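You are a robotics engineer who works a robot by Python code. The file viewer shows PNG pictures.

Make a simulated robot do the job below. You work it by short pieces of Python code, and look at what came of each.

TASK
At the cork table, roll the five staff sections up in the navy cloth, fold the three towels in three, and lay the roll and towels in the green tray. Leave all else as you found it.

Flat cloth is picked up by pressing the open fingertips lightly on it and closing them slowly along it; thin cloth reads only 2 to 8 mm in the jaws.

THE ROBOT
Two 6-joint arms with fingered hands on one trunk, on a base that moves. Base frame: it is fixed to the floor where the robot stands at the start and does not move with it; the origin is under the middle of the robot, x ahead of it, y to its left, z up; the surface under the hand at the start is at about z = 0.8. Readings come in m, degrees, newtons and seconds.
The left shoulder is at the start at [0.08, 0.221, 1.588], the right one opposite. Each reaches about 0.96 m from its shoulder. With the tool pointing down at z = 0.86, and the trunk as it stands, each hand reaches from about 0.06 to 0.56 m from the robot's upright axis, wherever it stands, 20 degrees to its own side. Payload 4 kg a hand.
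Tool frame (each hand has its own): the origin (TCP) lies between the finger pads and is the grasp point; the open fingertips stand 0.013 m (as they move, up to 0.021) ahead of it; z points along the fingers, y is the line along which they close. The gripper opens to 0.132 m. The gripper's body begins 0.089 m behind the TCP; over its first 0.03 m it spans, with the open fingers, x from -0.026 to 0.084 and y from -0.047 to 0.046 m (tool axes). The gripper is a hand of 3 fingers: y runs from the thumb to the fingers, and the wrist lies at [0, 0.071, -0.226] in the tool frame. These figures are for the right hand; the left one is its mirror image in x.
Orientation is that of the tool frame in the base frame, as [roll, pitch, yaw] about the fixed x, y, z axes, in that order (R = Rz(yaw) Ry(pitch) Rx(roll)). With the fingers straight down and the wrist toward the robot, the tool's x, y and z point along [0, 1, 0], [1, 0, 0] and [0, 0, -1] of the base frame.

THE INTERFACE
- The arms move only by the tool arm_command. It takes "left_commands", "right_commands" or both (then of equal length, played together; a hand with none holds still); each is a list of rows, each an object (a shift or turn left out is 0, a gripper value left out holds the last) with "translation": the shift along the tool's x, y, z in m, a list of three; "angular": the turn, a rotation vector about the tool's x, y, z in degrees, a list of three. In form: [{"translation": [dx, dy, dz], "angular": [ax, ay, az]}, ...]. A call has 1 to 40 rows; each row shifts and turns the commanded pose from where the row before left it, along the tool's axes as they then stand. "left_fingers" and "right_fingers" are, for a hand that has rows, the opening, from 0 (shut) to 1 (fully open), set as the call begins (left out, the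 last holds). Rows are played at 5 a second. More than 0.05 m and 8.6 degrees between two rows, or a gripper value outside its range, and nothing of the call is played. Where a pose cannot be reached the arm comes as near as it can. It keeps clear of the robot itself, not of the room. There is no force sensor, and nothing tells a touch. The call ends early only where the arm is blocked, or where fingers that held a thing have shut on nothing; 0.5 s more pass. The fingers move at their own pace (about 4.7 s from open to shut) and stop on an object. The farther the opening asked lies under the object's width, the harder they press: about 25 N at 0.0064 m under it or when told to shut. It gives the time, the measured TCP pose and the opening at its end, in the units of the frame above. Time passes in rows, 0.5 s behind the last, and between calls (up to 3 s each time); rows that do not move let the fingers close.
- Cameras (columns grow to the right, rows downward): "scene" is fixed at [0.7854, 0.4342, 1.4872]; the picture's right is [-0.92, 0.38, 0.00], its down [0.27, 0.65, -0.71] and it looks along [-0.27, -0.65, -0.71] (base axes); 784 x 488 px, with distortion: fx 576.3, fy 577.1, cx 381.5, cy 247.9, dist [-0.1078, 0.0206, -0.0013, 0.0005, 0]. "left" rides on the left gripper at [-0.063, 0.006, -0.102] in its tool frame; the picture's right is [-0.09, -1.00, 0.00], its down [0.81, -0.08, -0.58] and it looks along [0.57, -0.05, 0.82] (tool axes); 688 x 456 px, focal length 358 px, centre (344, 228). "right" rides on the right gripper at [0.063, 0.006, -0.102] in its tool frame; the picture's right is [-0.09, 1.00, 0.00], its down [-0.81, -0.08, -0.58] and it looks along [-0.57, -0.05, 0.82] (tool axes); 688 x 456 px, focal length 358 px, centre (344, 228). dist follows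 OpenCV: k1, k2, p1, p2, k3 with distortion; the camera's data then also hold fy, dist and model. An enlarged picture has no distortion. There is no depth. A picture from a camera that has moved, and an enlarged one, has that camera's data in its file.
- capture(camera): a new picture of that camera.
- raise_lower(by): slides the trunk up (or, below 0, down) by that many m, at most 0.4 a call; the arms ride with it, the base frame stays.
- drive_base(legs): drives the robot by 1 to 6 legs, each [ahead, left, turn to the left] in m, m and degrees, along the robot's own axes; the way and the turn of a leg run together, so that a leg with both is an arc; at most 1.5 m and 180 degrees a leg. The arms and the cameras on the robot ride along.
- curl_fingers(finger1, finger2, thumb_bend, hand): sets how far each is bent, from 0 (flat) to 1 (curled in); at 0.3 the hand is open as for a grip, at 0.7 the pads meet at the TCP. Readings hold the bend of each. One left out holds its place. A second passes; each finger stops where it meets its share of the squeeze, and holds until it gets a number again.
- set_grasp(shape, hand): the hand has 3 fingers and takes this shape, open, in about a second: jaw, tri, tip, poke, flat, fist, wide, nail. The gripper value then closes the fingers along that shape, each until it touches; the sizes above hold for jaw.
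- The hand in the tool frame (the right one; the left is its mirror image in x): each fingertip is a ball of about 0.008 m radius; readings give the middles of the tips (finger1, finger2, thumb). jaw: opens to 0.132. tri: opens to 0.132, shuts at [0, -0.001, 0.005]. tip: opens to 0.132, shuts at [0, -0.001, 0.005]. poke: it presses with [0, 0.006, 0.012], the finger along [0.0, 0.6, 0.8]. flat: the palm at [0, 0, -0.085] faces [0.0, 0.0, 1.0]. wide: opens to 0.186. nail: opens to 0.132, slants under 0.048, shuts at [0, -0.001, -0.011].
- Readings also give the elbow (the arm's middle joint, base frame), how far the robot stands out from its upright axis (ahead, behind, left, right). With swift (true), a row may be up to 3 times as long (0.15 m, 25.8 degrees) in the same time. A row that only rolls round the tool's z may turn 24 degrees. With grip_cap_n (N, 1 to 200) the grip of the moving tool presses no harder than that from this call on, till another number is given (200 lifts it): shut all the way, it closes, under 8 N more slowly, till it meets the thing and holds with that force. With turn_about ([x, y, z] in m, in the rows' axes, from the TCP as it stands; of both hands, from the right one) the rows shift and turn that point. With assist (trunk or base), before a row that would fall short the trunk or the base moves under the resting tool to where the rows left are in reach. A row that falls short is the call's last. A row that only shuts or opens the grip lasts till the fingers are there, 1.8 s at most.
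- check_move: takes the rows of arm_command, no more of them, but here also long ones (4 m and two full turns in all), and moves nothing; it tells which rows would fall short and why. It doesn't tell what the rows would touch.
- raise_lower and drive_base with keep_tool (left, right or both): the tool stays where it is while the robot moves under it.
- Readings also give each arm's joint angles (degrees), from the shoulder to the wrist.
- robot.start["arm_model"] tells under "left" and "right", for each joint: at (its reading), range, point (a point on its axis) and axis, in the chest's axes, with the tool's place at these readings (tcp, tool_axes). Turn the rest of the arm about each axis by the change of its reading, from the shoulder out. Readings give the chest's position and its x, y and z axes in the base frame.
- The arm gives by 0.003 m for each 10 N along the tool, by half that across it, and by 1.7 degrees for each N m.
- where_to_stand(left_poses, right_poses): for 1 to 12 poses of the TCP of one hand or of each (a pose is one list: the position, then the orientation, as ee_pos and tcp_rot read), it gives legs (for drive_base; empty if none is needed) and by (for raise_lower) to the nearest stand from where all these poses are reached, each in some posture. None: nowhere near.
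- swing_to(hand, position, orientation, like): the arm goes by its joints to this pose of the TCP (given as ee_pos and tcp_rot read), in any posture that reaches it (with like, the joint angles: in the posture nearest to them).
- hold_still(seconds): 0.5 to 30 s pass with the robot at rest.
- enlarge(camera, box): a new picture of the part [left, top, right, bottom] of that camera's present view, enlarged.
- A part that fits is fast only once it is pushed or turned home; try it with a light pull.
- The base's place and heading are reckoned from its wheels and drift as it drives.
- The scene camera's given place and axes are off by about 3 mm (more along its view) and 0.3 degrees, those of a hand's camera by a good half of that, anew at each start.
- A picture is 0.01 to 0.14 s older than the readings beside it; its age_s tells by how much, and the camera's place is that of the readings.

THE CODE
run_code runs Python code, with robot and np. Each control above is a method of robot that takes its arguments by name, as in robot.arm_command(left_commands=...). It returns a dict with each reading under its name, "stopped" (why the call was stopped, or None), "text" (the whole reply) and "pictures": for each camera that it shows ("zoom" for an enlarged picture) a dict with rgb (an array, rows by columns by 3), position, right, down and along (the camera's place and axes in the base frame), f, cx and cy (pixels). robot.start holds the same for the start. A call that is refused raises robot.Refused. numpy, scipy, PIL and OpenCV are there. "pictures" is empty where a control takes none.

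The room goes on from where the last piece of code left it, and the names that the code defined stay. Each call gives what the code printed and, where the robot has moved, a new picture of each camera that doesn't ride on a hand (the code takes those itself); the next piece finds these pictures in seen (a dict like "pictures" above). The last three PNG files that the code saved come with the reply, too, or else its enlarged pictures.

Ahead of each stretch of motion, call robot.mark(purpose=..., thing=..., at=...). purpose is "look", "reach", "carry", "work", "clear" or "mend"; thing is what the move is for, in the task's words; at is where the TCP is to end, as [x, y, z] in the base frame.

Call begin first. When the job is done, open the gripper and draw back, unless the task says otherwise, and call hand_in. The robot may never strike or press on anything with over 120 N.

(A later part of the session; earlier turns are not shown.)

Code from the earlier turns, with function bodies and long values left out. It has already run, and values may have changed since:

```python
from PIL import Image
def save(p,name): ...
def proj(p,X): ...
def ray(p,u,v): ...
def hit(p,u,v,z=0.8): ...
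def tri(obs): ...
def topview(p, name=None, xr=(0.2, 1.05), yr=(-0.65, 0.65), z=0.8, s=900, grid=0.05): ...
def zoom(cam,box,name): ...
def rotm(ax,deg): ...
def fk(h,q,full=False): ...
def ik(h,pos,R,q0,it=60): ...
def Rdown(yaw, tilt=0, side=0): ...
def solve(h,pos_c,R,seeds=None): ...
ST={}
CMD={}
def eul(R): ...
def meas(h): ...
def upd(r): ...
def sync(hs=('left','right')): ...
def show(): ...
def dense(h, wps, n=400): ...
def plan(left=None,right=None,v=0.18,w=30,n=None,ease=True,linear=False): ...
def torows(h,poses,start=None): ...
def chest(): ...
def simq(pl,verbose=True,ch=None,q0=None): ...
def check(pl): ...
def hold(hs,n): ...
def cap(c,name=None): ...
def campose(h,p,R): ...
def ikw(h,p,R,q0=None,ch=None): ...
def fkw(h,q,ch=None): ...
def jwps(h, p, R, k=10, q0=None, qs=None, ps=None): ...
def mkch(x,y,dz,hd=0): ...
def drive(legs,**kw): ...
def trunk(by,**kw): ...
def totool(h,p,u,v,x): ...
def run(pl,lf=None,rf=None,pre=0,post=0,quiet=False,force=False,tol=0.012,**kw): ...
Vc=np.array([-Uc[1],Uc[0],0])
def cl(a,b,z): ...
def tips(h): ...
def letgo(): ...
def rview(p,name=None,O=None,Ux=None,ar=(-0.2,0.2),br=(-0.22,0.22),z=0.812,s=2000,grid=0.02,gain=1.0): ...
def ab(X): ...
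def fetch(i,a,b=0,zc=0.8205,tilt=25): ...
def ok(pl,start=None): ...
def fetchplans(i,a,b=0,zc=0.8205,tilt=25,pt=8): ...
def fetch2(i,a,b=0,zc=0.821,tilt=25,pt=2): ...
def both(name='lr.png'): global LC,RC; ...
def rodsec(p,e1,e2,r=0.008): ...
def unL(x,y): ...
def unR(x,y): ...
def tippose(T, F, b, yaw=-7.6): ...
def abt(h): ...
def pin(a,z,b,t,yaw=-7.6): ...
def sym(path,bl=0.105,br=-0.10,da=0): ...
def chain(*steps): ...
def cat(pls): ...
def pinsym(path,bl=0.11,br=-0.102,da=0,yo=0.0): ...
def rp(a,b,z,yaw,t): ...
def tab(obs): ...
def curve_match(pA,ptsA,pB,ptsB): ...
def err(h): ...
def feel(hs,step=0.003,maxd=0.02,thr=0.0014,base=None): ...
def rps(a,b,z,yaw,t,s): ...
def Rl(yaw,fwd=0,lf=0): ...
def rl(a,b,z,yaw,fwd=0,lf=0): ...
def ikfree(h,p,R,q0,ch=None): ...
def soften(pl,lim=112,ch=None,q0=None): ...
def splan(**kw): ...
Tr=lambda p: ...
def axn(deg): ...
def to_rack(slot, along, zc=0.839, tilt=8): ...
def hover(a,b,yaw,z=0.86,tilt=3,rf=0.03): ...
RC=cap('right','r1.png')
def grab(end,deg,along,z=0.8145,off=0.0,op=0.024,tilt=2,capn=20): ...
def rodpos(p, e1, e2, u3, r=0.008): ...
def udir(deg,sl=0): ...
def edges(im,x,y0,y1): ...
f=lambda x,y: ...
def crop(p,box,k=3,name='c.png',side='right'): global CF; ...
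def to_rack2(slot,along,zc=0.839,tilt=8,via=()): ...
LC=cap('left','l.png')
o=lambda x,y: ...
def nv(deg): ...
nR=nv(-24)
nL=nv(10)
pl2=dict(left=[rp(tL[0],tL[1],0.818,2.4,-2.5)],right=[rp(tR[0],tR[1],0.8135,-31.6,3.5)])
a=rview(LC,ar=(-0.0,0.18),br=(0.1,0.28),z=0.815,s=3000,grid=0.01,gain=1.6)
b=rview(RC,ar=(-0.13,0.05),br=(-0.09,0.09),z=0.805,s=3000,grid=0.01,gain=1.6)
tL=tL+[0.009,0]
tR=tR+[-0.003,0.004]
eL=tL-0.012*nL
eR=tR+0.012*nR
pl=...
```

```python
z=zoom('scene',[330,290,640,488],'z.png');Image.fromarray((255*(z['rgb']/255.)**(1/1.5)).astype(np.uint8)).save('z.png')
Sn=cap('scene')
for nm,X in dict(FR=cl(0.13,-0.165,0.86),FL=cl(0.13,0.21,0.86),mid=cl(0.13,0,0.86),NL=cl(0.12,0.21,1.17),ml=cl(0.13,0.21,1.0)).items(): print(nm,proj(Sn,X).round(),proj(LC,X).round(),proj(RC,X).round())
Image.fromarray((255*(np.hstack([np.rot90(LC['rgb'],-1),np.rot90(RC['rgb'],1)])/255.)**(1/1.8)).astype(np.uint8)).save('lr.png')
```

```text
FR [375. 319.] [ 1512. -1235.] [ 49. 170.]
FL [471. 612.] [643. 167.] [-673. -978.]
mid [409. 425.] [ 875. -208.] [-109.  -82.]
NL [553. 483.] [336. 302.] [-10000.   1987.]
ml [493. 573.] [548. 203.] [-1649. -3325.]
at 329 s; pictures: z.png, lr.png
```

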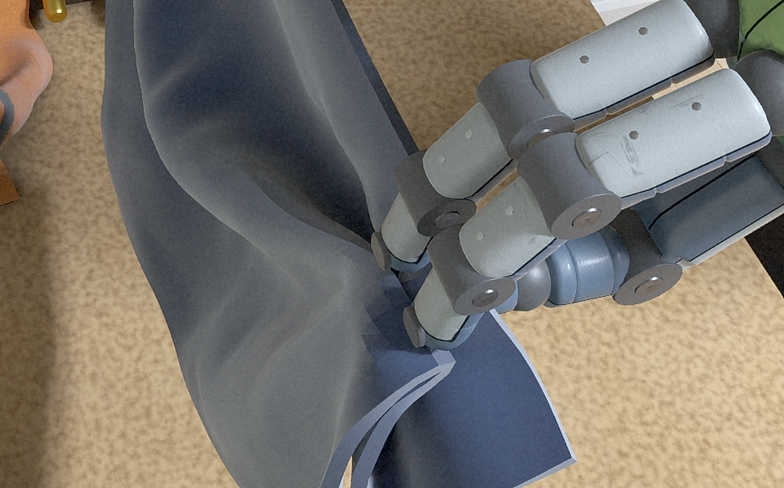

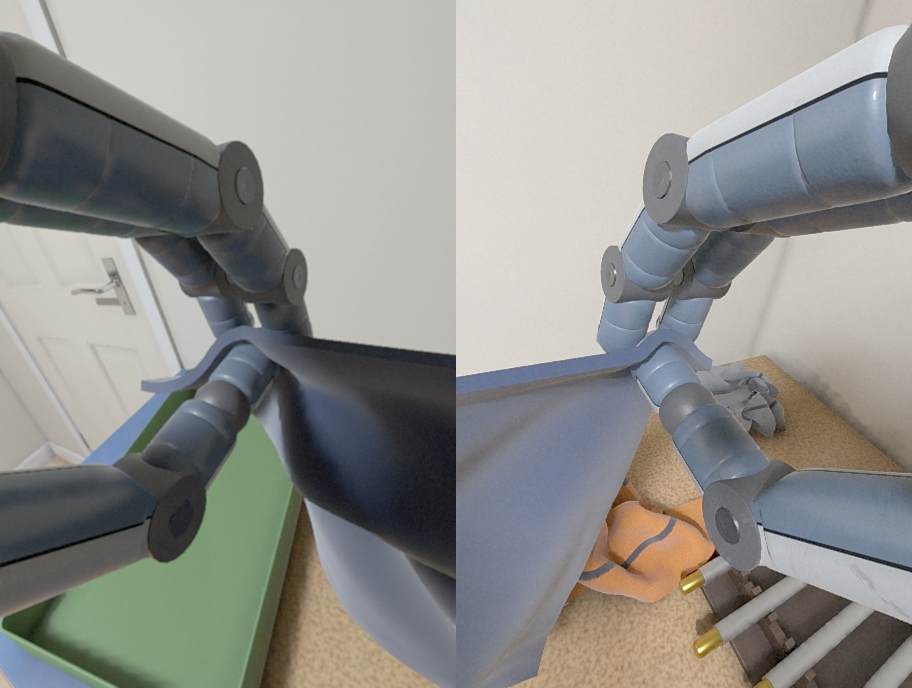

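```python
print(ST['left_bend'],ST['left_fingertips'])
p,R=CMD['right'];run({'right':[(p+Vc*0.006,R),(p+Vc*0.012,R)]},quiet=True)
r=upd(robot.curl_fingers(finger2=0.58,hand='left'));print(r['text'][:300]);print(ST['left_bend'],ST['left_fingertips'])
def zs(box,name='z.png',g=1.5):
    z=zoom('scene',box,name);Image.fromarray((255*(z['rgb']/255.)**(1/g)).astype(np.uint8)).save(name);return z
zs([330,290,640,488]);both('lr.png')
```

```text
[0.71, 0.7, 0.7] [[-0.0119, 0.0051, 0.0067], [0.0122, 0.007, 0.0056], [-0.0003, -0.0062, 0.0045]]
time_s: 331.3
left_ee_pos: [0.6382, 0.3037, 1.1711]
left_tcp_rot: [122.1, -0.9, 82.6]
left_width: 0.0009
left_shape: fingers
left_bend: [0.7, 0.58, 0.7]
left_fingertips: [[-0.0119, 0.009, 0.0078], [0.0125, 0.0279, 0.0059], [0.0008, -0.0032, 0.0038]]
left_joint angles: [-1.7, -5.9, 0.0, 131.9, 1.1, -
[0.7, 0.58, 0.7] [[-0.0119, 0.009, 0.0078], [0.0125, 0.0279, 0.0059], [0.0008, -0.0032, 0.0038]]
at 332 s; pictures: scene, z.png, lr.png
```

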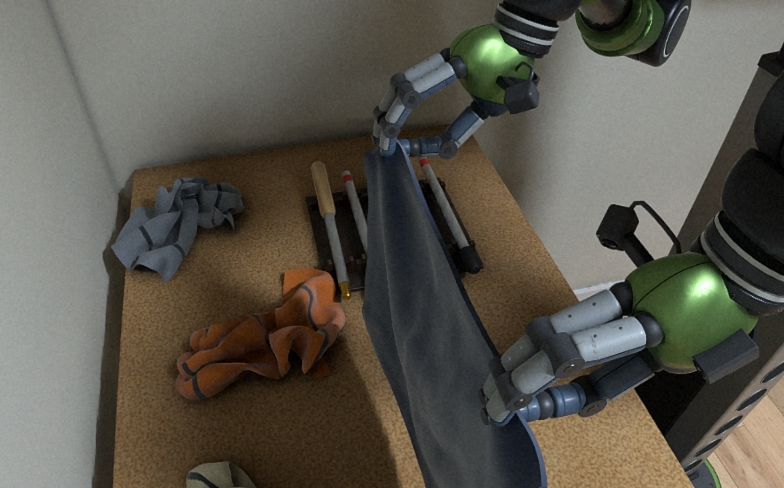

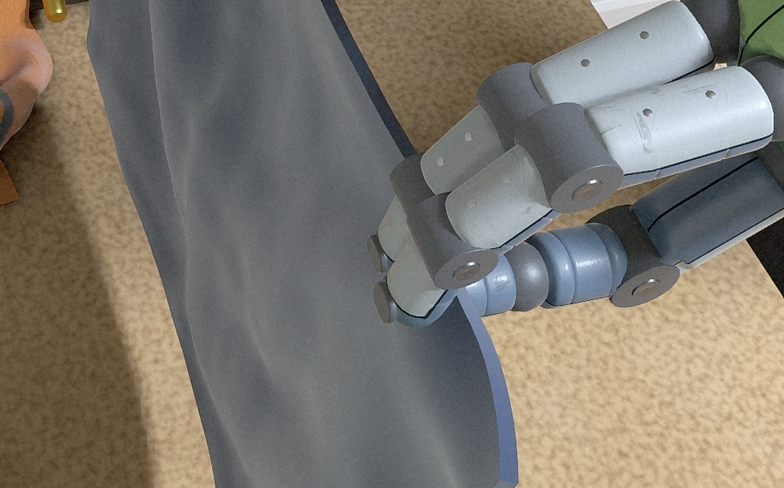

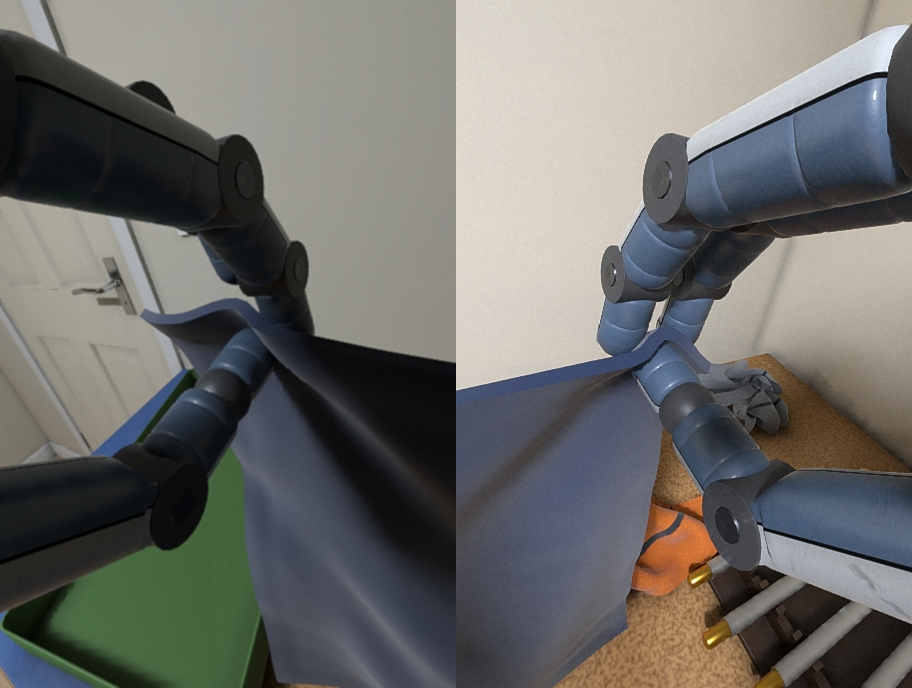

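```python
r=upd(robot.curl_fingers(finger2=0.72,hand='left'));print(ST['left_bend'],ST['left_fingertips'])
path=[(0.165,1.135,48),(0.15,1.105,45),(0.085,1.055,40),(-0.04,0.945,30),(-0.125,0.862,20),(-0.155,0.826,15)]
pl=splan(**sym(path,0.152,-0.143),v=0.16)
print(ok(pl));simq(pl)
```

```text
[0.7, 0.67, 0.7] [[-0.0119, 0.009, 0.0078], [0.0116, 0.0121, 0.006], [0.0008, -0.0032, 0.0038]]
OK
left n 20 maxerr 0.0001@19 qmin [  -4.  -25.    0.   97.   -3. -112.   -7.] qmax [ -1.   4.   0. 129.   1. -97.  -3.] maxstep 6.0 end elbow/wrist [[0.06, 0.33, 1.2], [0.38, 0.33, 1.06]]
right n 20 maxerr 0.0001@19 qmin [ -44.  -23.    0.   95.   -5. -112.   26.] qmax [-20.  -0.   0. 131.  20. -89.  49.] maxstep 5.0 end elbow/wrist [[0.11, -0.19, 1.2], [0.34, 0.04, 1.06]]
at 336 s; pictures: scene
```

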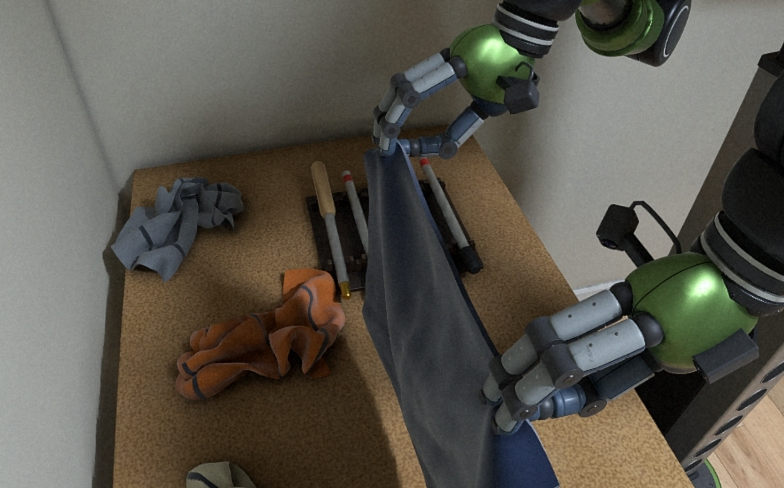

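```python
robot.mark(purpose='mend',thing='navy cloth',at=pl['left'][-1][0].tolist())
run(pl,quiet=True);show();both('lr.png')
Sn=cap('scene');rview(Sn,'v.png',ar=(-0.22,0.3),br=(-0.3,0.1),z=0.804,s=1600,gain=1.5)
```

```text
t 341.6 stopped None base [0.104, 0.1044, 0.1] chest z 1.5583
  left [0.365 0.331 0.827] [165.0, -0.1, 82.4] w 0.0009 q [-0.1, -25.3, 0.0, 97.7, -3.4, -97.1, -7.5] err [-1.   0.5  1.2]
  right [0.324 0.037 0.827] [164.9, -0.2, 82.2] w 0.0 q [-45.2, -22.6, 0.0, 96.0, 19.9, -88.8, 50.1] err [-2.8 -0.9  1. ]
at 342 s; pictures: scene, lr.png, v.png
```

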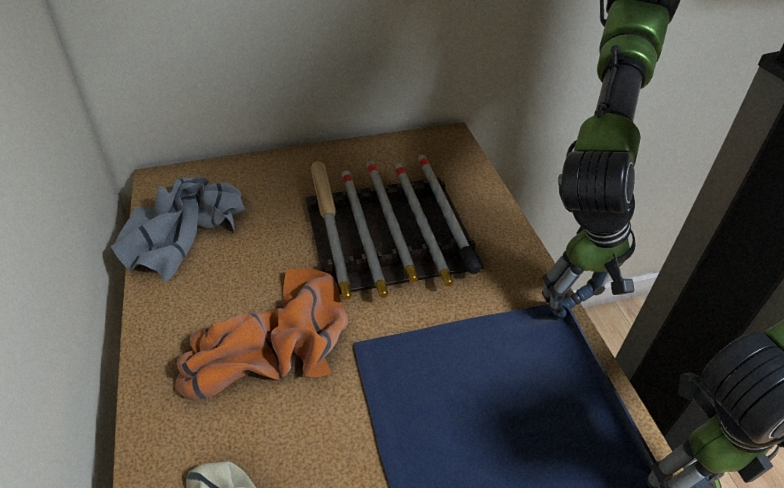

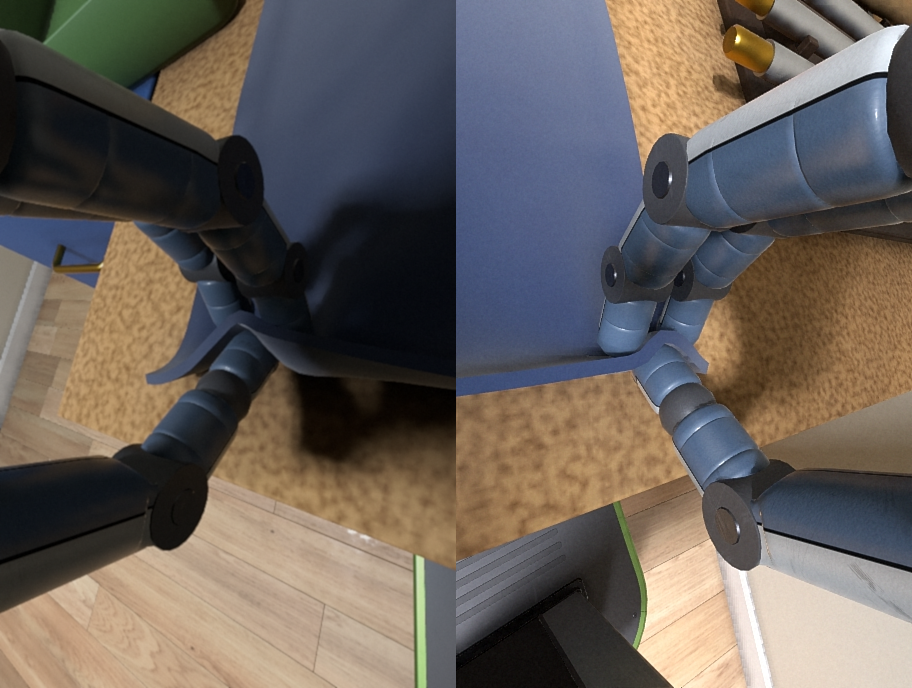

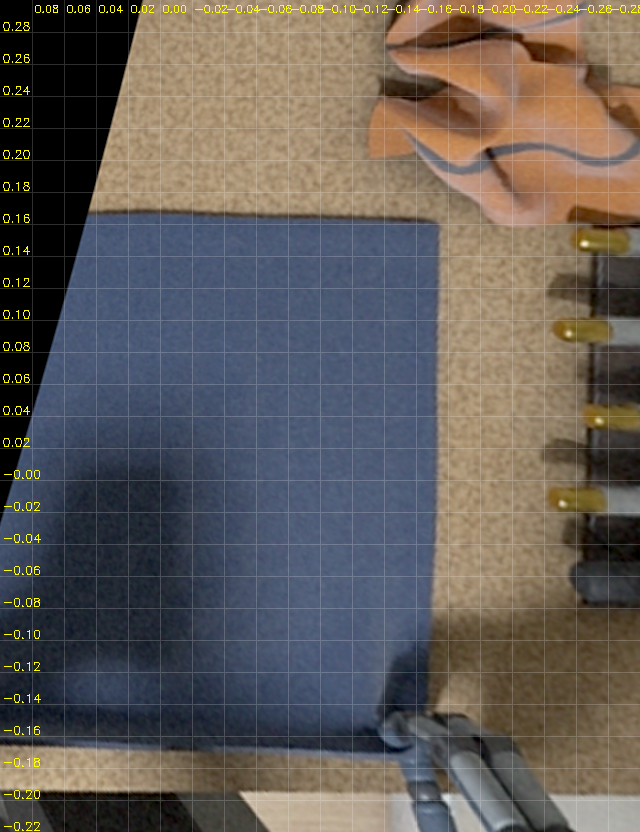

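```python
robot.mark(purpose='clear',thing='navy cloth',at=cl(-0.15,0.2,0.88).tolist())
run(plan(**sym([(-0.16,0.824,13),(-0.166,0.824,11)],0.152,-0.143),n=4,ease=False),lf=0.03,rf=0.029,quiet=True)
pl=splan(left=[rp(-0.172,0.155,0.845,-7.6,10),rp(-0.15,0.22,0.885,-7.6,20)],right=[rp(-0.168,-0.145,0.845,-7.6,10),rp(-0.10,-0.2,0.885,-8,16)],v=0.13)
run(pl,quiet=True)
Sn=cap('scene');Zr=zoom('scene',[290,140,500,310],'z.png')
rview(Zr,'v.png',ar=(-0.1,0.2),br=(-0.58,-0.18),z=0.837,s=2400,gain=1.5)
both('lr.png')
```

```text
left n 7 maxerr 0.0001@0 qmin [  -1.  -28.    0.   97.   -9. -105.  -28.] qmax [  20.  -24.    0.  109.   -4. -100.   -7.] maxstep 6.0 end elbow/wrist [[0.06, 0.28, 1.21], [0.37, 0.4, 1.12]]
right n 7 maxerr 0.0001@0 qmin [ -43.  -25.    0.   95.   13. -103.   32.] qmax [-23. -22.   0. 107.  23. -93.  48.] maxstep 6.0 end elbow/wrist [[0.07, -0.16, 1.2], [0.38, -0.03, 1.12]]
Traceback (most recent call last):
  File "code138", line 5, in <module>
    run(pl,quiet=True)
    ~~~^^^^^^^^^^^^^^^
  File "code14", line 13, in run
    simq(pl);raise RuntimeError(t[:700])
             ^^^^^^^^^^^^^^^^^^^^^^^^^^^
RuntimeError: left hand would fall short: row 6, 7 (row 6: the arm would meet the robot's body; short by 0.01 m and 1.0 degrees; no clear posture reaches the last pose from here; it does with the base 0.071 m ahead and 0.071 to the left; it does with the tool turned by [11.0, 9.0, 4.0] degrees about the base axes; with assist the robot looks for a place from which the rows are in reach)
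left fingertips at the last pose, as now bent (base frame): [[0.4, 0.382, 0.889], [0.403, 0.406, 0.889], [0.358, 0.4, 0.874]]
right fingertips at the last pose, as now bent (base frame): [[0.396, -0.018, 0.887], [0.393, -0.041, 0.887], [0.35, -0.023, 0.875]]
at 343 s; pictures: scene
```

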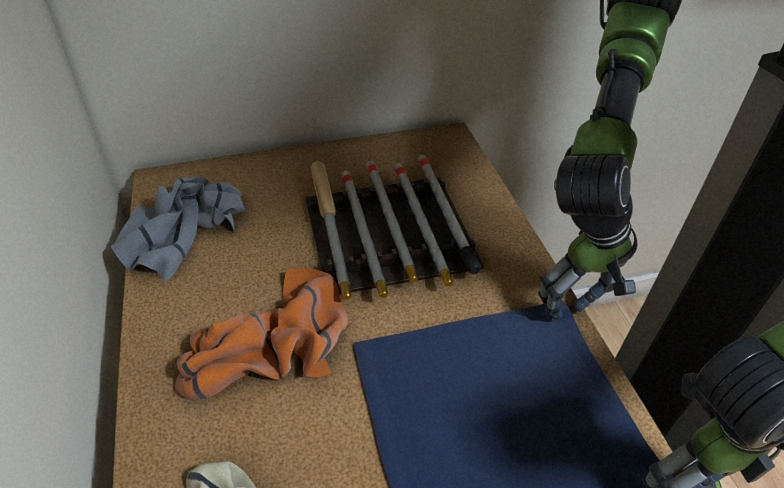

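```python
Sn=cap('scene');Zr=zoom('scene',[290,140,500,310],'z.png')
rview(Zr,'v.png',ar=(-0.1,0.2),br=(-0.58,-0.18),z=0.837,s=2400,gain=1.5)
both('lr.png')
```

```text
at 343 s; pictures: z.png, v.png, lr.png
```

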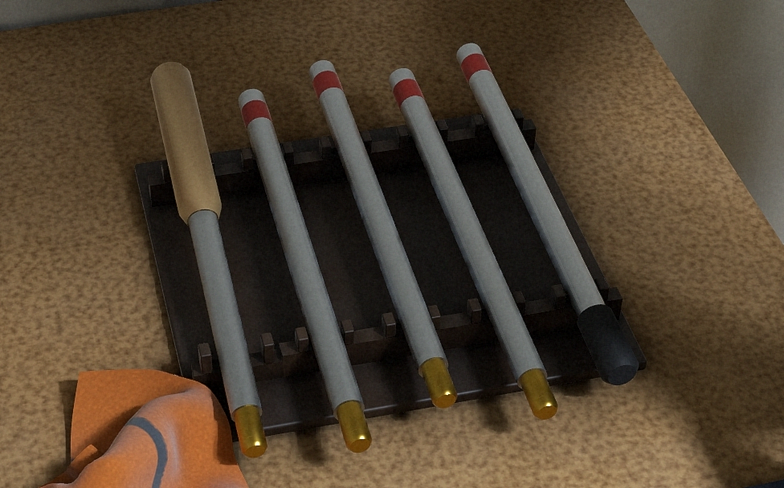

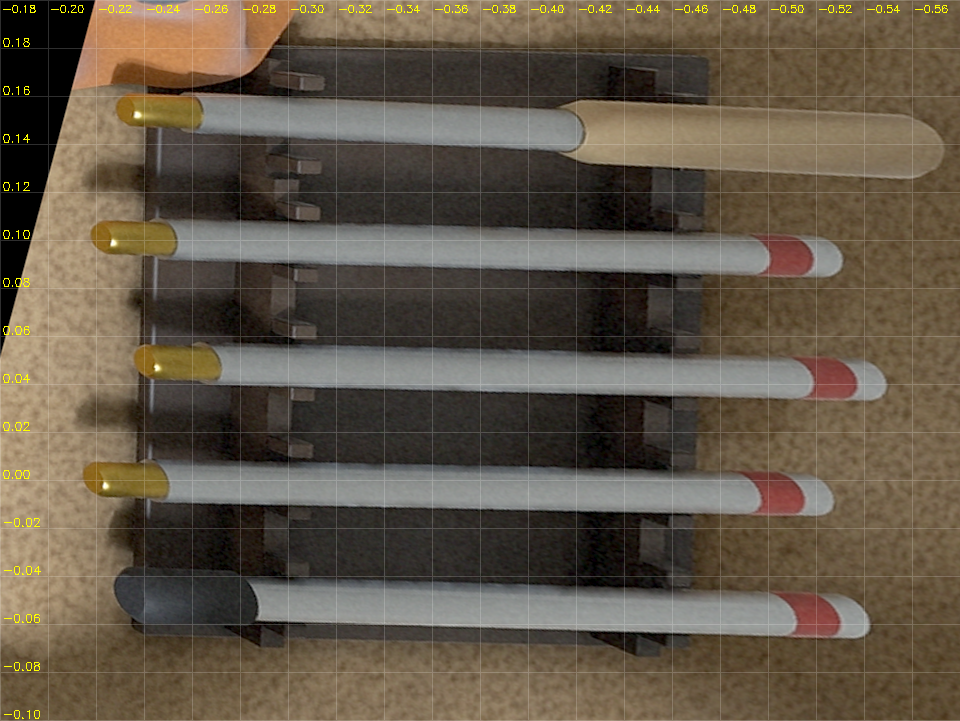

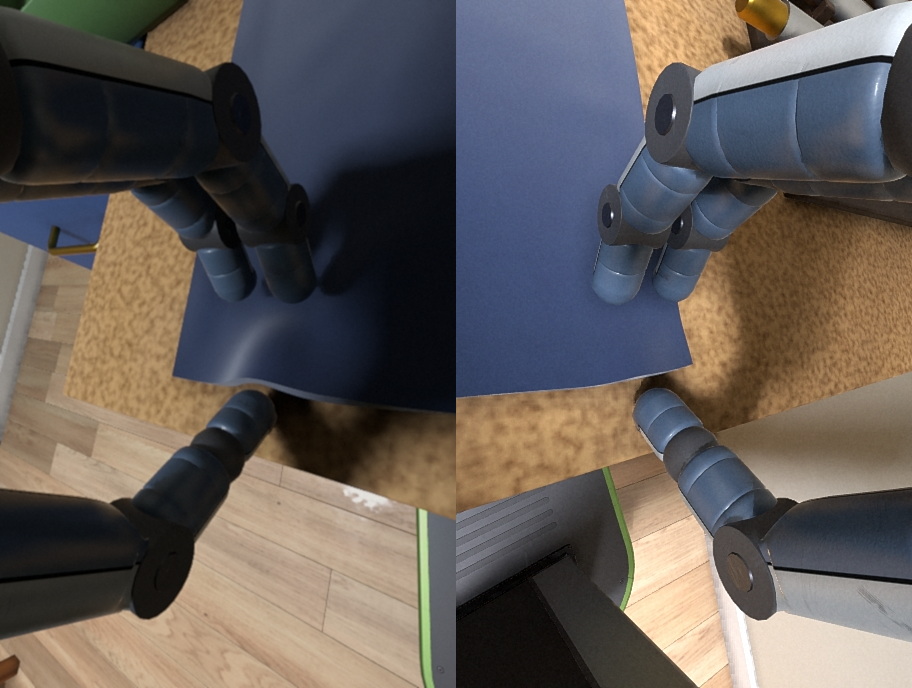

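```python
import linecache
ks=[k for k in linecache.cache if k.startswith('code')]
print(len(ks),ks[:5])
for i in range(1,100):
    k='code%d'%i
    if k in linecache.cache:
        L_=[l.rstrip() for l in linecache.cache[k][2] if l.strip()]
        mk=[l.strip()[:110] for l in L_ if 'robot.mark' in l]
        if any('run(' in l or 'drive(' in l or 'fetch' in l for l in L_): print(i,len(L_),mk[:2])
```

```text
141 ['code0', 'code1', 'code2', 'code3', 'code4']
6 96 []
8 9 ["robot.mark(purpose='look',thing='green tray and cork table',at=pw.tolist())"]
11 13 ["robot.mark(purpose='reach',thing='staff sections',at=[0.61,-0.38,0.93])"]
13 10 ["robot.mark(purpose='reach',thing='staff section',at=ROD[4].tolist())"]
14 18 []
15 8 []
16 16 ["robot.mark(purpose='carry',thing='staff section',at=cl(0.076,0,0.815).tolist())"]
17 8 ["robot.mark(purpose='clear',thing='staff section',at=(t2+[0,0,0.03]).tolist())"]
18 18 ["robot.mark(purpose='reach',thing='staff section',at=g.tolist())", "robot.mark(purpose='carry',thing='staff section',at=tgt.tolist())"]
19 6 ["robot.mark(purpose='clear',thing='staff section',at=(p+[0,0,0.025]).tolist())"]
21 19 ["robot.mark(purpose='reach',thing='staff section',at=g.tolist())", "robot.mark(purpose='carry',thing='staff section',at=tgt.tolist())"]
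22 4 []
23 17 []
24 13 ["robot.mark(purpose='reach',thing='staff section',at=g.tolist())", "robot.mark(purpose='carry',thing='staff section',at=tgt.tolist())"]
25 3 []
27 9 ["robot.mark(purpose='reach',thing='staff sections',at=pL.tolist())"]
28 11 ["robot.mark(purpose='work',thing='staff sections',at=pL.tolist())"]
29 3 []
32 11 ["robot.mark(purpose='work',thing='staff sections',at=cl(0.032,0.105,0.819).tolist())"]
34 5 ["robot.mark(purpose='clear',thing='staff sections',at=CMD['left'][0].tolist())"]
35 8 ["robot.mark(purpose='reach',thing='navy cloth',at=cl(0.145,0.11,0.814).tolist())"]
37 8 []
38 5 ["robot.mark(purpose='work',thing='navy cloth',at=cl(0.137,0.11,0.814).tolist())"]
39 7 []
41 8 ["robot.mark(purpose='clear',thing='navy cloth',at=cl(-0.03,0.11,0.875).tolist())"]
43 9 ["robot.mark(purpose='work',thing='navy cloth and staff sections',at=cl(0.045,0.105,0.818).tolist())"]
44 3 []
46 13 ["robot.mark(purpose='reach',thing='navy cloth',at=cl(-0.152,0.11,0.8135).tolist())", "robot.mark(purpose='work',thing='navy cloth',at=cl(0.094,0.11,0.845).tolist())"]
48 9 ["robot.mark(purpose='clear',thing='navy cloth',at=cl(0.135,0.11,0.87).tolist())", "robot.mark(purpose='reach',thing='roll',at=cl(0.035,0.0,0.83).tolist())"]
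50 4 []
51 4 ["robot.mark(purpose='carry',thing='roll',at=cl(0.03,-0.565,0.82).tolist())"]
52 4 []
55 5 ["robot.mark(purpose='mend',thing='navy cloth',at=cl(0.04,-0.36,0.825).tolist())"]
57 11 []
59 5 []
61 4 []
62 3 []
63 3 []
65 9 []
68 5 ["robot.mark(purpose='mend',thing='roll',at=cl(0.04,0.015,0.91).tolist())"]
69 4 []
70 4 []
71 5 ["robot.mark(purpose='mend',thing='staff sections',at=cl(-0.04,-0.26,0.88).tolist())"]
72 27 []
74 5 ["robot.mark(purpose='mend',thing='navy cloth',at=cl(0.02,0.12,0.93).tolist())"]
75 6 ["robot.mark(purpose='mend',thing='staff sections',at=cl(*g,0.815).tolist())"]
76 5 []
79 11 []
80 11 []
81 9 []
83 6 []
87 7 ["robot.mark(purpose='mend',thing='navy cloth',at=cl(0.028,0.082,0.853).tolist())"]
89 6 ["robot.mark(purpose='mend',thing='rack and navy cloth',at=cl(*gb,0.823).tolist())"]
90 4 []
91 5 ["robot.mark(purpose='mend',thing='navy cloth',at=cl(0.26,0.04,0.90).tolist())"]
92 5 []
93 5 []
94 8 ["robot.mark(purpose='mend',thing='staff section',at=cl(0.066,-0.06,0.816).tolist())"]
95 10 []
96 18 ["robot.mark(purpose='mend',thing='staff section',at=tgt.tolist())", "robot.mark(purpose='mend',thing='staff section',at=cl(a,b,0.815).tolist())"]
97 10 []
at 343 s; pictures: none, as the robot has not moved
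```

```python
print('NL',ab(hit(LC,*unL(173,376),0.804)).round(3),'NR',ab(hit(RC,*unR(692,365),0.804)).round(3))
ROD={1:cl(-0.055,-0.383,0.836),2:cl(-0.006,-0.370,0.836),3:cl(0.042,-0.391,0.836),4:cl(0.094,-0.373,0.836),5:cl(0.144,-0.392,0.838)}
BC=0.016
pl,pl2,g,tgt=fetchplans(4,0.060,BC,0.821,25,8)
Rp=Rdown(-8.8,8)
pl=splan(left=[rp(-0.168,0.155,0.848,-7.6,10),rp(-0.11,0.19,0.89,-7.6,17),rp(-0.04,0.23,0.93,-7.6,24),rp(-0.03,0.235,0.94,-7.6,25)],
  right=[rp(-0.164,-0.146,0.848,-7.6,10),rp(-0.04,-0.25,0.885,-8,14),(g+[0.0,0.008,0.03],Rdown(-8.8,9)),(g,Rp)],v=0.2)
print(ok(cat([pl,pl2])))
robot.mark(purpose='reach',thing='staff section',at=g.tolist())
run(pl,rf=0.027,quiet=True)
run(hold(['right'],2),rf=0,grip_cap_n=12,quiet=True)
print('width',ST['right_width'],ST['right_fingertips'])
assert 0.0115<ST['right_width']<0.021
robot.mark(purpose='carry',thing='staff section',at=tgt.tolist())
run(pl2,quiet=True);print(abt('right'));letgo();both('lr.png')
```

```text
NL [-0.183  0.202  0.804] NR [-0.176 -0.169  0.804]
OK
width 0.0146 [[0.0114, 0.0137, 0.0048], [-0.0118, 0.0137, 0.0049], [-0.0002, -0.0147, 0.0029]]
[[0.0707, 0.0266, 0.8253], [0.0708, 0.0034, 0.8252], [0.0442, 0.015, 0.8151]]
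at 353 s; pictures: scene, lr.png
```

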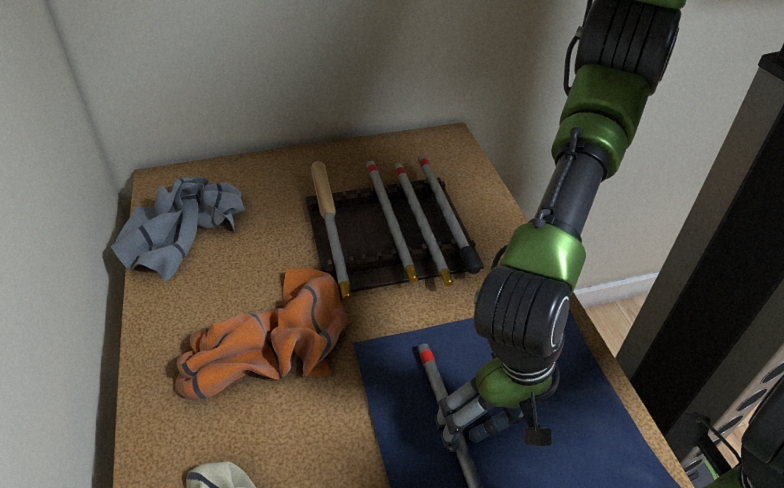

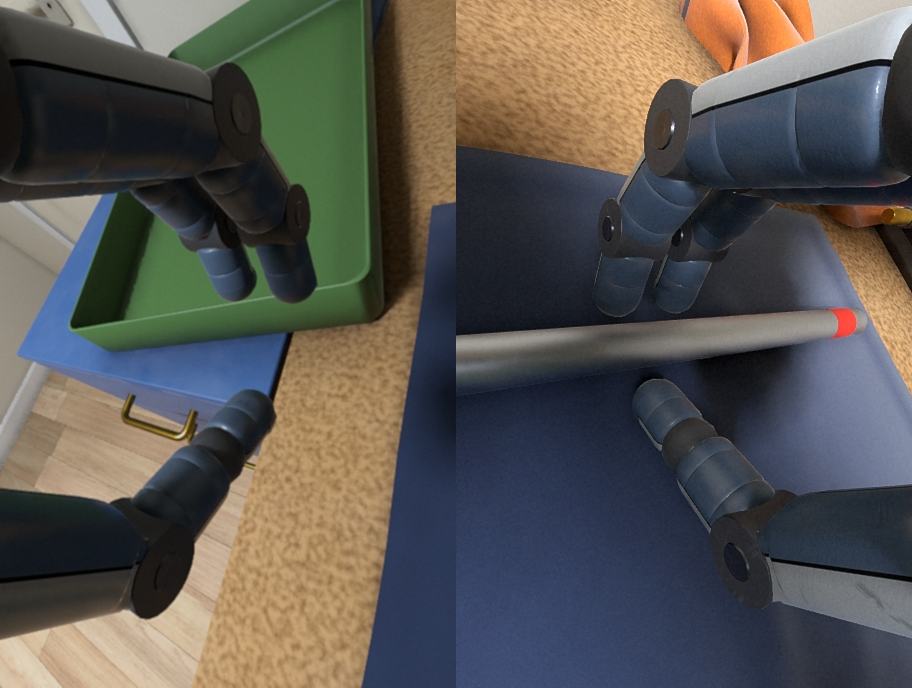

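```python
fetch2(5,0.038,b=BC+0.006,zc=0.8225,pt=8);letgo()
Sn=cap('scene');rview(Sn,'v1.png',ar=(-0.1,0.2),br=(-0.22,0.1),s=2000,z=0.813,gain=1.4)
RC=cap('right');rview(RC,'v2.png',ar=(-0.1,0.2),br=(-0.22,0.1),s=2000,z=0.813,gain=1.4)
```

```text
width 0.0131 [[0.0121, 0.0139, 0.0047], [-0.012, 0.0145, 0.0055], [0.0003, -0.0141, 0.0029]]
t 362.2 stopped None base [0.104, 0.1044, 0.1] chest z 1.5582
  left [0.5   0.397 0.941] [154.9, 0.1, 82.3] w 0.03 q [14.2, -13.9, 0.0, 108.7, -5.8, -108.5, -23.4] err [-0.8  1.2  0.7]
  right [0.537 0.176 0.826] [155.1, 0.0, 82.4] w 0.0129 q [-42.5, 12.2, 0.0, 60.3, 11.6, -82.3, 47.8] err [-2.2 -0.1  0.5]
[[0.553 0.186 0.827]
 [0.55  0.162 0.827]
 [0.525 0.178 0.817]]
at 364 s; pictures: scene, v1.png, v2.png
```

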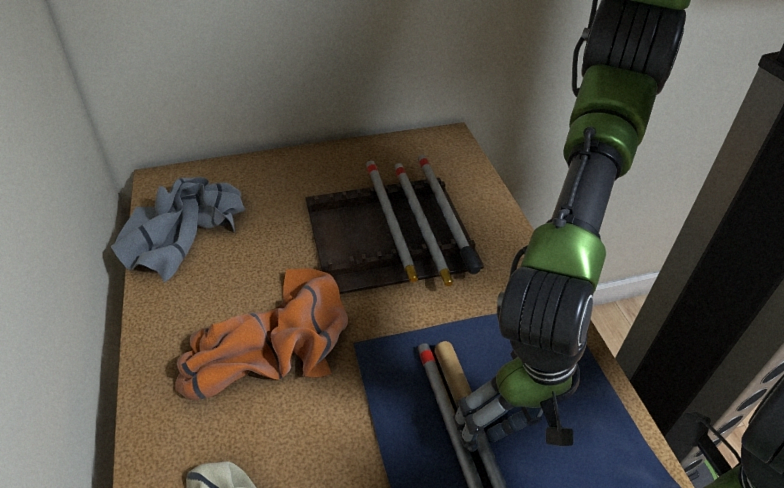

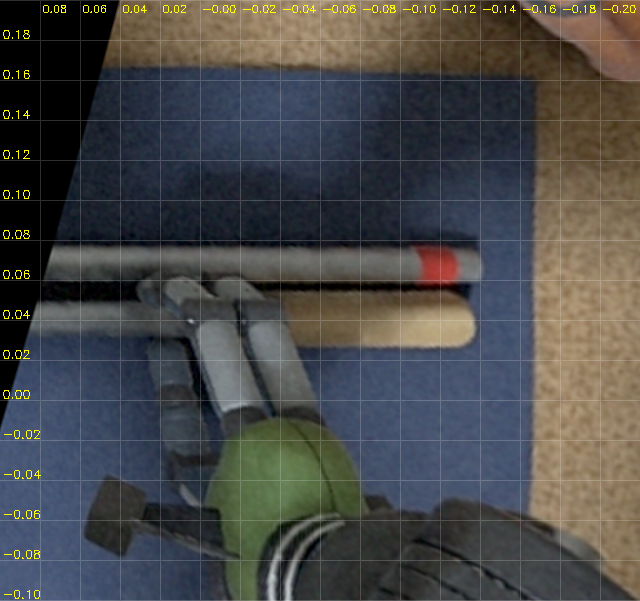

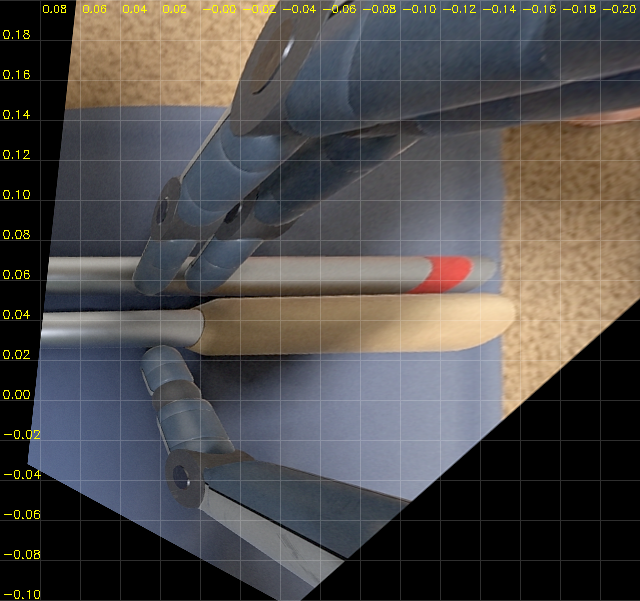

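```python
fetch2(3,0.016,b=BC,pt=6);letgo()
fetch2(1,-0.005,b=BC+0.002,zc=0.8225,pt=2);letgo()
Sn=cap('scene');rview(Sn,'v1.png',ar=(-0.1,0.2),br=(-0.22,0.1),s=2000,z=0.813,gain=1.4)
RC=cap('right');rview(RC,'v2.png',ar=(-0.1,0.2),br=(-0.22,0.1),s=2000,z=0.813,gain=1.4)
```

```text
width 0.0143 [[0.0121, 0.0169, 0.0048], [-0.0121, 0.0175, 0.0051], [0.0, -0.0127, 0.0027]]
t 373.6 stopped None base [0.104, 0.1045, 0.1] chest z 1.5582
  left [0.5   0.397 0.941] [154.9, 0.1, 82.3] w 0.03 q [14.2, -13.9, 0.0, 108.7, -5.8, -108.5, -23.4] err [-0.7  1.2  0.7]
  right [0.513 0.173 0.824] [155.0, -0.1, 82.2] w 0.0146 q [-44.4, 8.8, 0.0, 64.5, 12.0, -82.6, 49.8] err [-3.3 -0.1  0.1]
[[0.532 0.182 0.827]
 [0.529 0.158 0.827]
 [0.503 0.174 0.816]]
Traceback (most recent call last):
  File "code144", line 3, in <module>
    fetch2(1,-0.005,b=BC+0.002,zc=0.8225,pt=2);letgo()
    ~~~~~~^^^^^^^^^^^^^^^^^^^^^^^^^^^^^^^^^^^^
  File "code24", line 3, in fetch2
    assert ok({'right':pl['right']+pl2['right']})=='OK'
           ^^^^^^^^^^^^^^^^^^^^^^^^^^^^^^^^^^^^^^^^^^^^
AssertionError
at 375 s; pictures: scene
```

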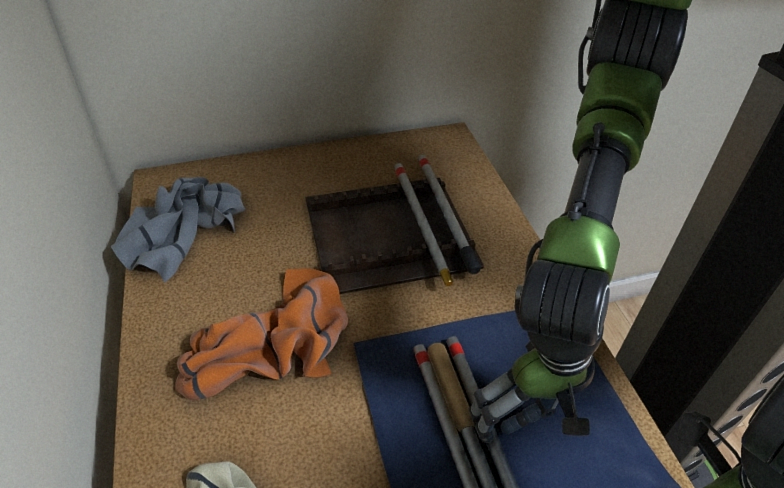

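```python
for pt in (2,5,8):
    pl,pl2,g,tgt=fetchplans(1,-0.005,BC+0.002,0.8225,25,pt)
    print(pt,ok(pl),'||',ok({'right':pl['right']+pl2['right']}))
Sn=cap('scene');rview(Sn,'v1.png',ar=(-0.1,0.2),br=(-0.22,0.1),s=2000,z=0.813,gain=1.4)
```

```text
2 right hand would fall short: row 10, 11 (row 10: joint 5 at its end (1 is at the shoulder); short by 0.022 m and 1.0 degrees; another posture of the arm reaches the last pose; with assist the robot looks for a place from which the rows are in reach) || right hand would fall short: row 10, 11, 16 (row 10: joint 5 at its end (1 is at the shoulder); short by 0.022 m and 1.0 degrees; another posture of the arm reaches the last pose; with assist the robot looks for a place from which the rows are in reach)
5 OK || OK
8 OK || OK
at 375 s; pictures: scene, v1.png
```

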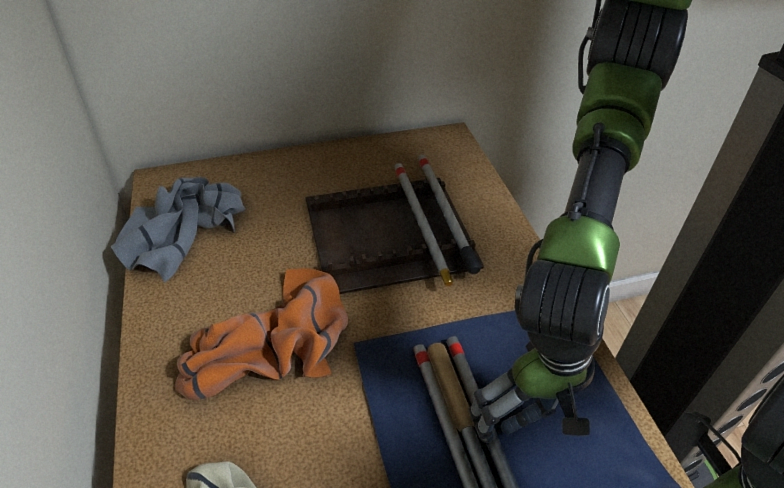

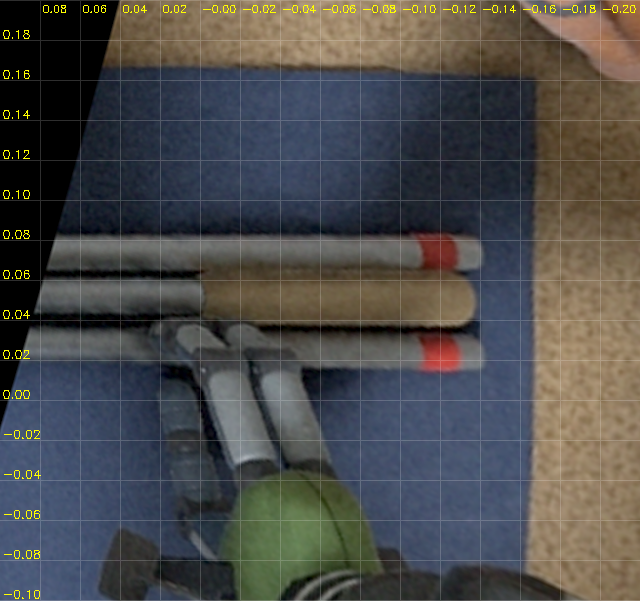

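```python
fetch2(1,-0.004,b=BC+0.002,zc=0.8225,pt=6);letgo()
fetch2(2,-0.025,b=BC,pt=6);letgo()
Sn=cap('scene');rview(Sn,'v1.png',ar=(-0.1,0.2),br=(-0.22,0.1),s=2000,z=0.813,gain=1.4)
RC=cap('right');rview(RC,'v2.png',ar=(-0.1,0.2),br=(-0.22,0.1),s=2000,z=0.813,gain=1.4)
```

```text
width 0.0135 [[0.0118, 0.015, 0.0051], [-0.0118, 0.0143, 0.0041], [-0.0001, -0.0131, 0.0031]]
t 383.4 stopped None base [0.104, 0.1045, 0.1] chest z 1.5583
  left [0.5   0.397 0.941] [154.9, 0.1, 82.3] w 0.03 q [14.2, -13.9, 0.0, 108.7, -5.8, -108.5, -23.4] err [-0.8  1.   0.8]
  right [0.493 0.177 0.826] [155.1, 0.3, 82.1] w 0.0135 q [-46.9, 7.1, 0.0, 67.0, 12.2, -83.2, 52.7] err [-3.4 -0.7  0.3]
[[0.511 0.186 0.827]
 [0.506 0.163 0.828]
 [0.483 0.178 0.817]]
width 0.0135 [[0.0124, 0.0132, 0.0047], [-0.0121, 0.0139, 0.0052], [0.0, -0.0139, 0.0028]]
t 393.3 stopped None base [0.104, 0.1044, 0.1] chest z 1.5583
  left [0.5   0.397 0.941] [154.9, 0.1, 82.3] w 0.03 q [14.2, -13.9, 0.0, 108.7, -5.8, -108.5, -23.4] err [-0.9  1.   0.8]
  right [0.472 0.178 0.824] [155.1, 0.1, 82.4] w 0.0137 q [-49.2, 4.8, 0.0, 69.5, 12.6, -82.8, 54.5] err [-3.4 -0.7  0.1]
[[0.488 0.188 0.825]
 [0.485 0.164 0.825]
 [0.461 0.179 0.815]]
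at 395 s; pictures: scene, v1.png, v2.png
```

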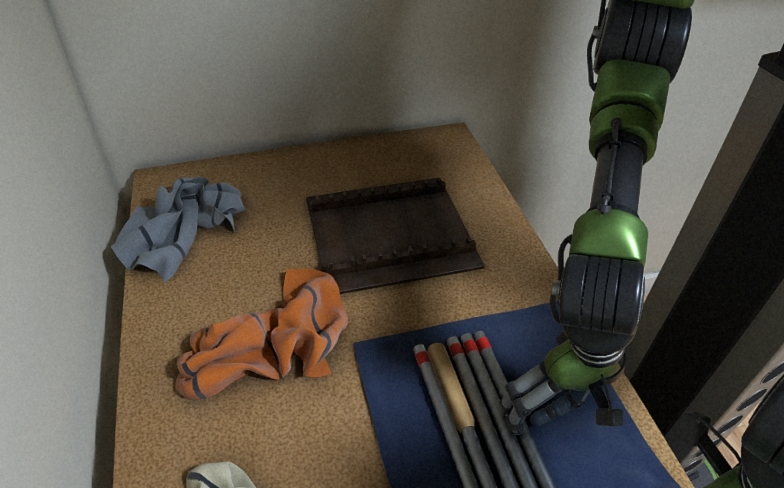

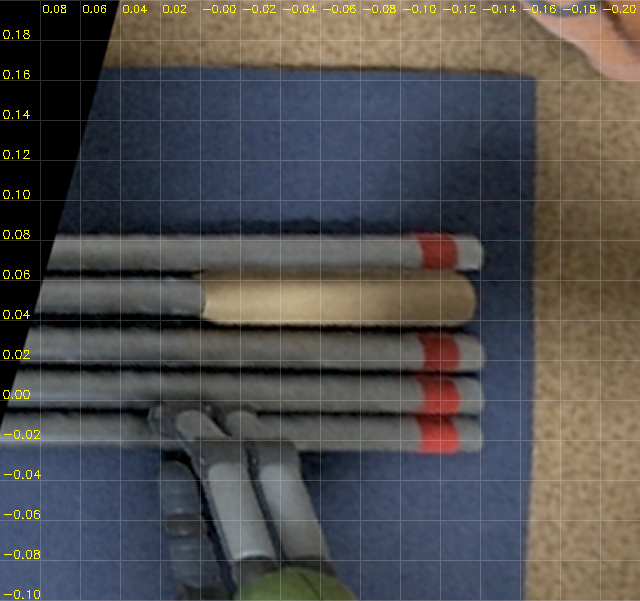

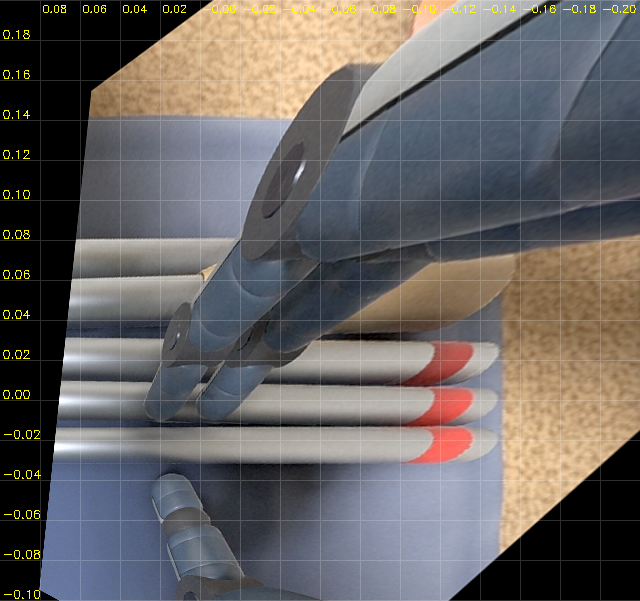

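```python
BL,BR=0.121,-0.088
p0=CMD['right'][0]
robot.mark(purpose='reach',thing='navy cloth',at=cl(0.151,BL,0.8135).tolist())
pl=splan(left=[rp(-0.01,0.225,0.925,-7.6,22),rp(0.04,0.17,0.885,-7.6,13),rp(0.078,BL-0.0095,0.856,-7.6,4)],
 right=[(p0+[-0.002,-0.004,0.026],Rdown(-7.6,21)),rp(0.03,-0.055,0.868,-7.6,11),rp(0.078,BR-0.0095,0.856,-7.6,4)],v=0.17)
run(pl,lf=0.032,rf=0.032,quiet=True)
drive([[0.072,0,0]])
both()
a=rview(LC,ar=(-0.04,0.22),br=(0.02,0.24),z=0.803,s=2200,gain=1.3);b=rview(RC,ar=(-0.04,0.22),br=(-0.24,-0.02),z=0.803,s=2200,gain=1.3)
Image.fromarray(np.hstack([a,b])).save('tl.png');print(abt('left'),abt('right'))
```

```text
t 399.3 stopped None base [0.1814, 0.1057, 0.2] chest z 1.5583
  left [0.661 0.26  0.858] [175.8, -0.1, 82.5] w 0.0317 q [-9.8, 15.9, 0.0, 60.1, 1.1, -111.8, 2.1] err [0. 0. 0.]
  right [0.631 0.051 0.857] [175.9, -0.1, 82.2] w 0.0321 q [-20.0, 14.1, 0.0, 62.5, 16.9, -108.3, 28.7] err [0. 0. 0.]
[[0.1709, 0.1097, 0.8547], [0.1709, 0.1335, 0.8545], [0.1215, 0.1216, 0.8528]] [[0.1687, -0.0778, 0.8534], [0.1693, -0.1018, 0.8534], [0.1201, -0.09, 0.8512]]
at 399 s; pictures: scene, lr.png, tl.png
```

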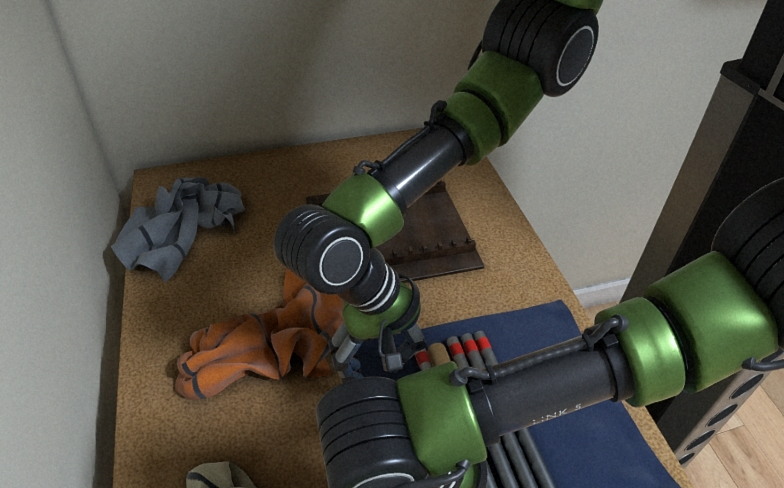

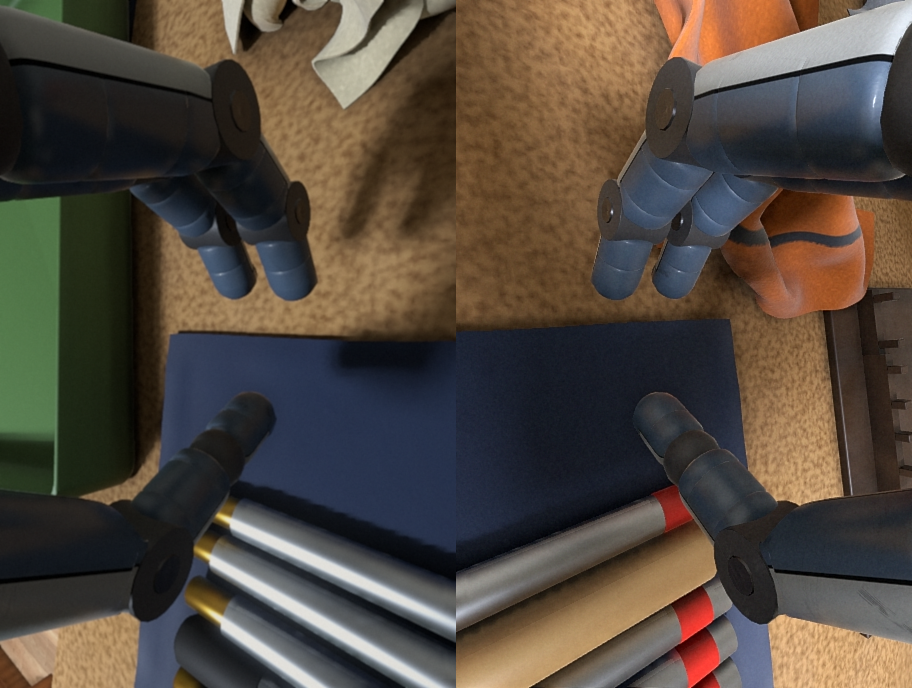

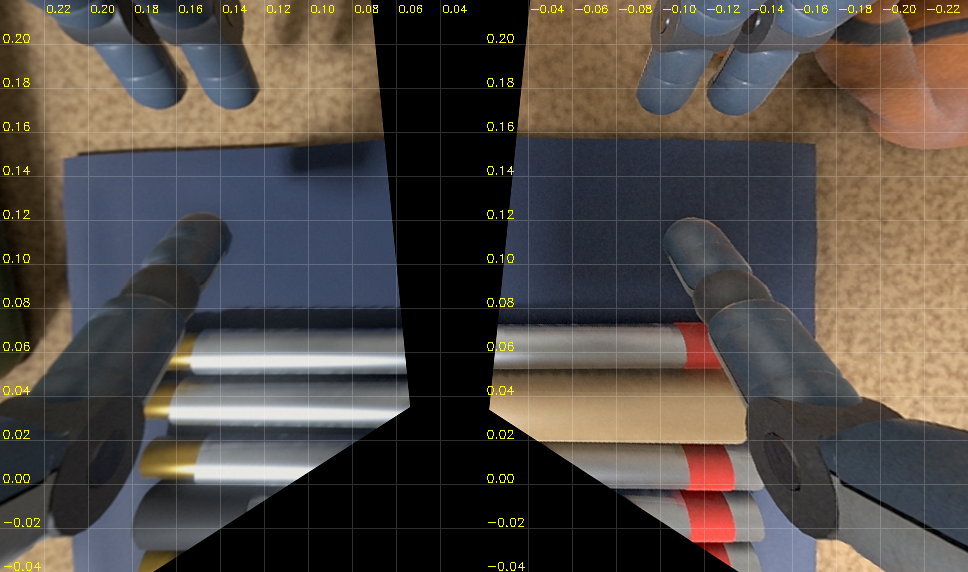

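```python
run(plan(**sym([(0.143,0.83,0),(0.142,0.8135,-1)],BL,BR,0.003),v=0.08),quiet=True)
print(abt('left'),err('left'),abt('right'),err('right'))
robot.mark(purpose='work',thing='navy cloth',at=cl(-0.025,BL,0.86).tolist())
run(plan(**sym([(0.129,0.8135,-1)],BL,BR,0.003),n=5,ease=False),lf=0,rf=0,grip_cap_n=20,post=1,quiet=True)
print(ST['left_width'],ST['right_width']);both()
```

```text
[[0.168, 0.1093, 0.8093], [0.168, 0.1331, 0.8091], [0.1197, 0.1213, 0.8116]] [ 0.002 -0.     0.001] [[0.1706, -0.0752, 0.8093], [0.1713, -0.0992, 0.8091], [0.122, -0.0875, 0.8117]] [0.002 0.001 0.001]
0.0 0.0078
at 403 s; pictures: scene, lr.png
```

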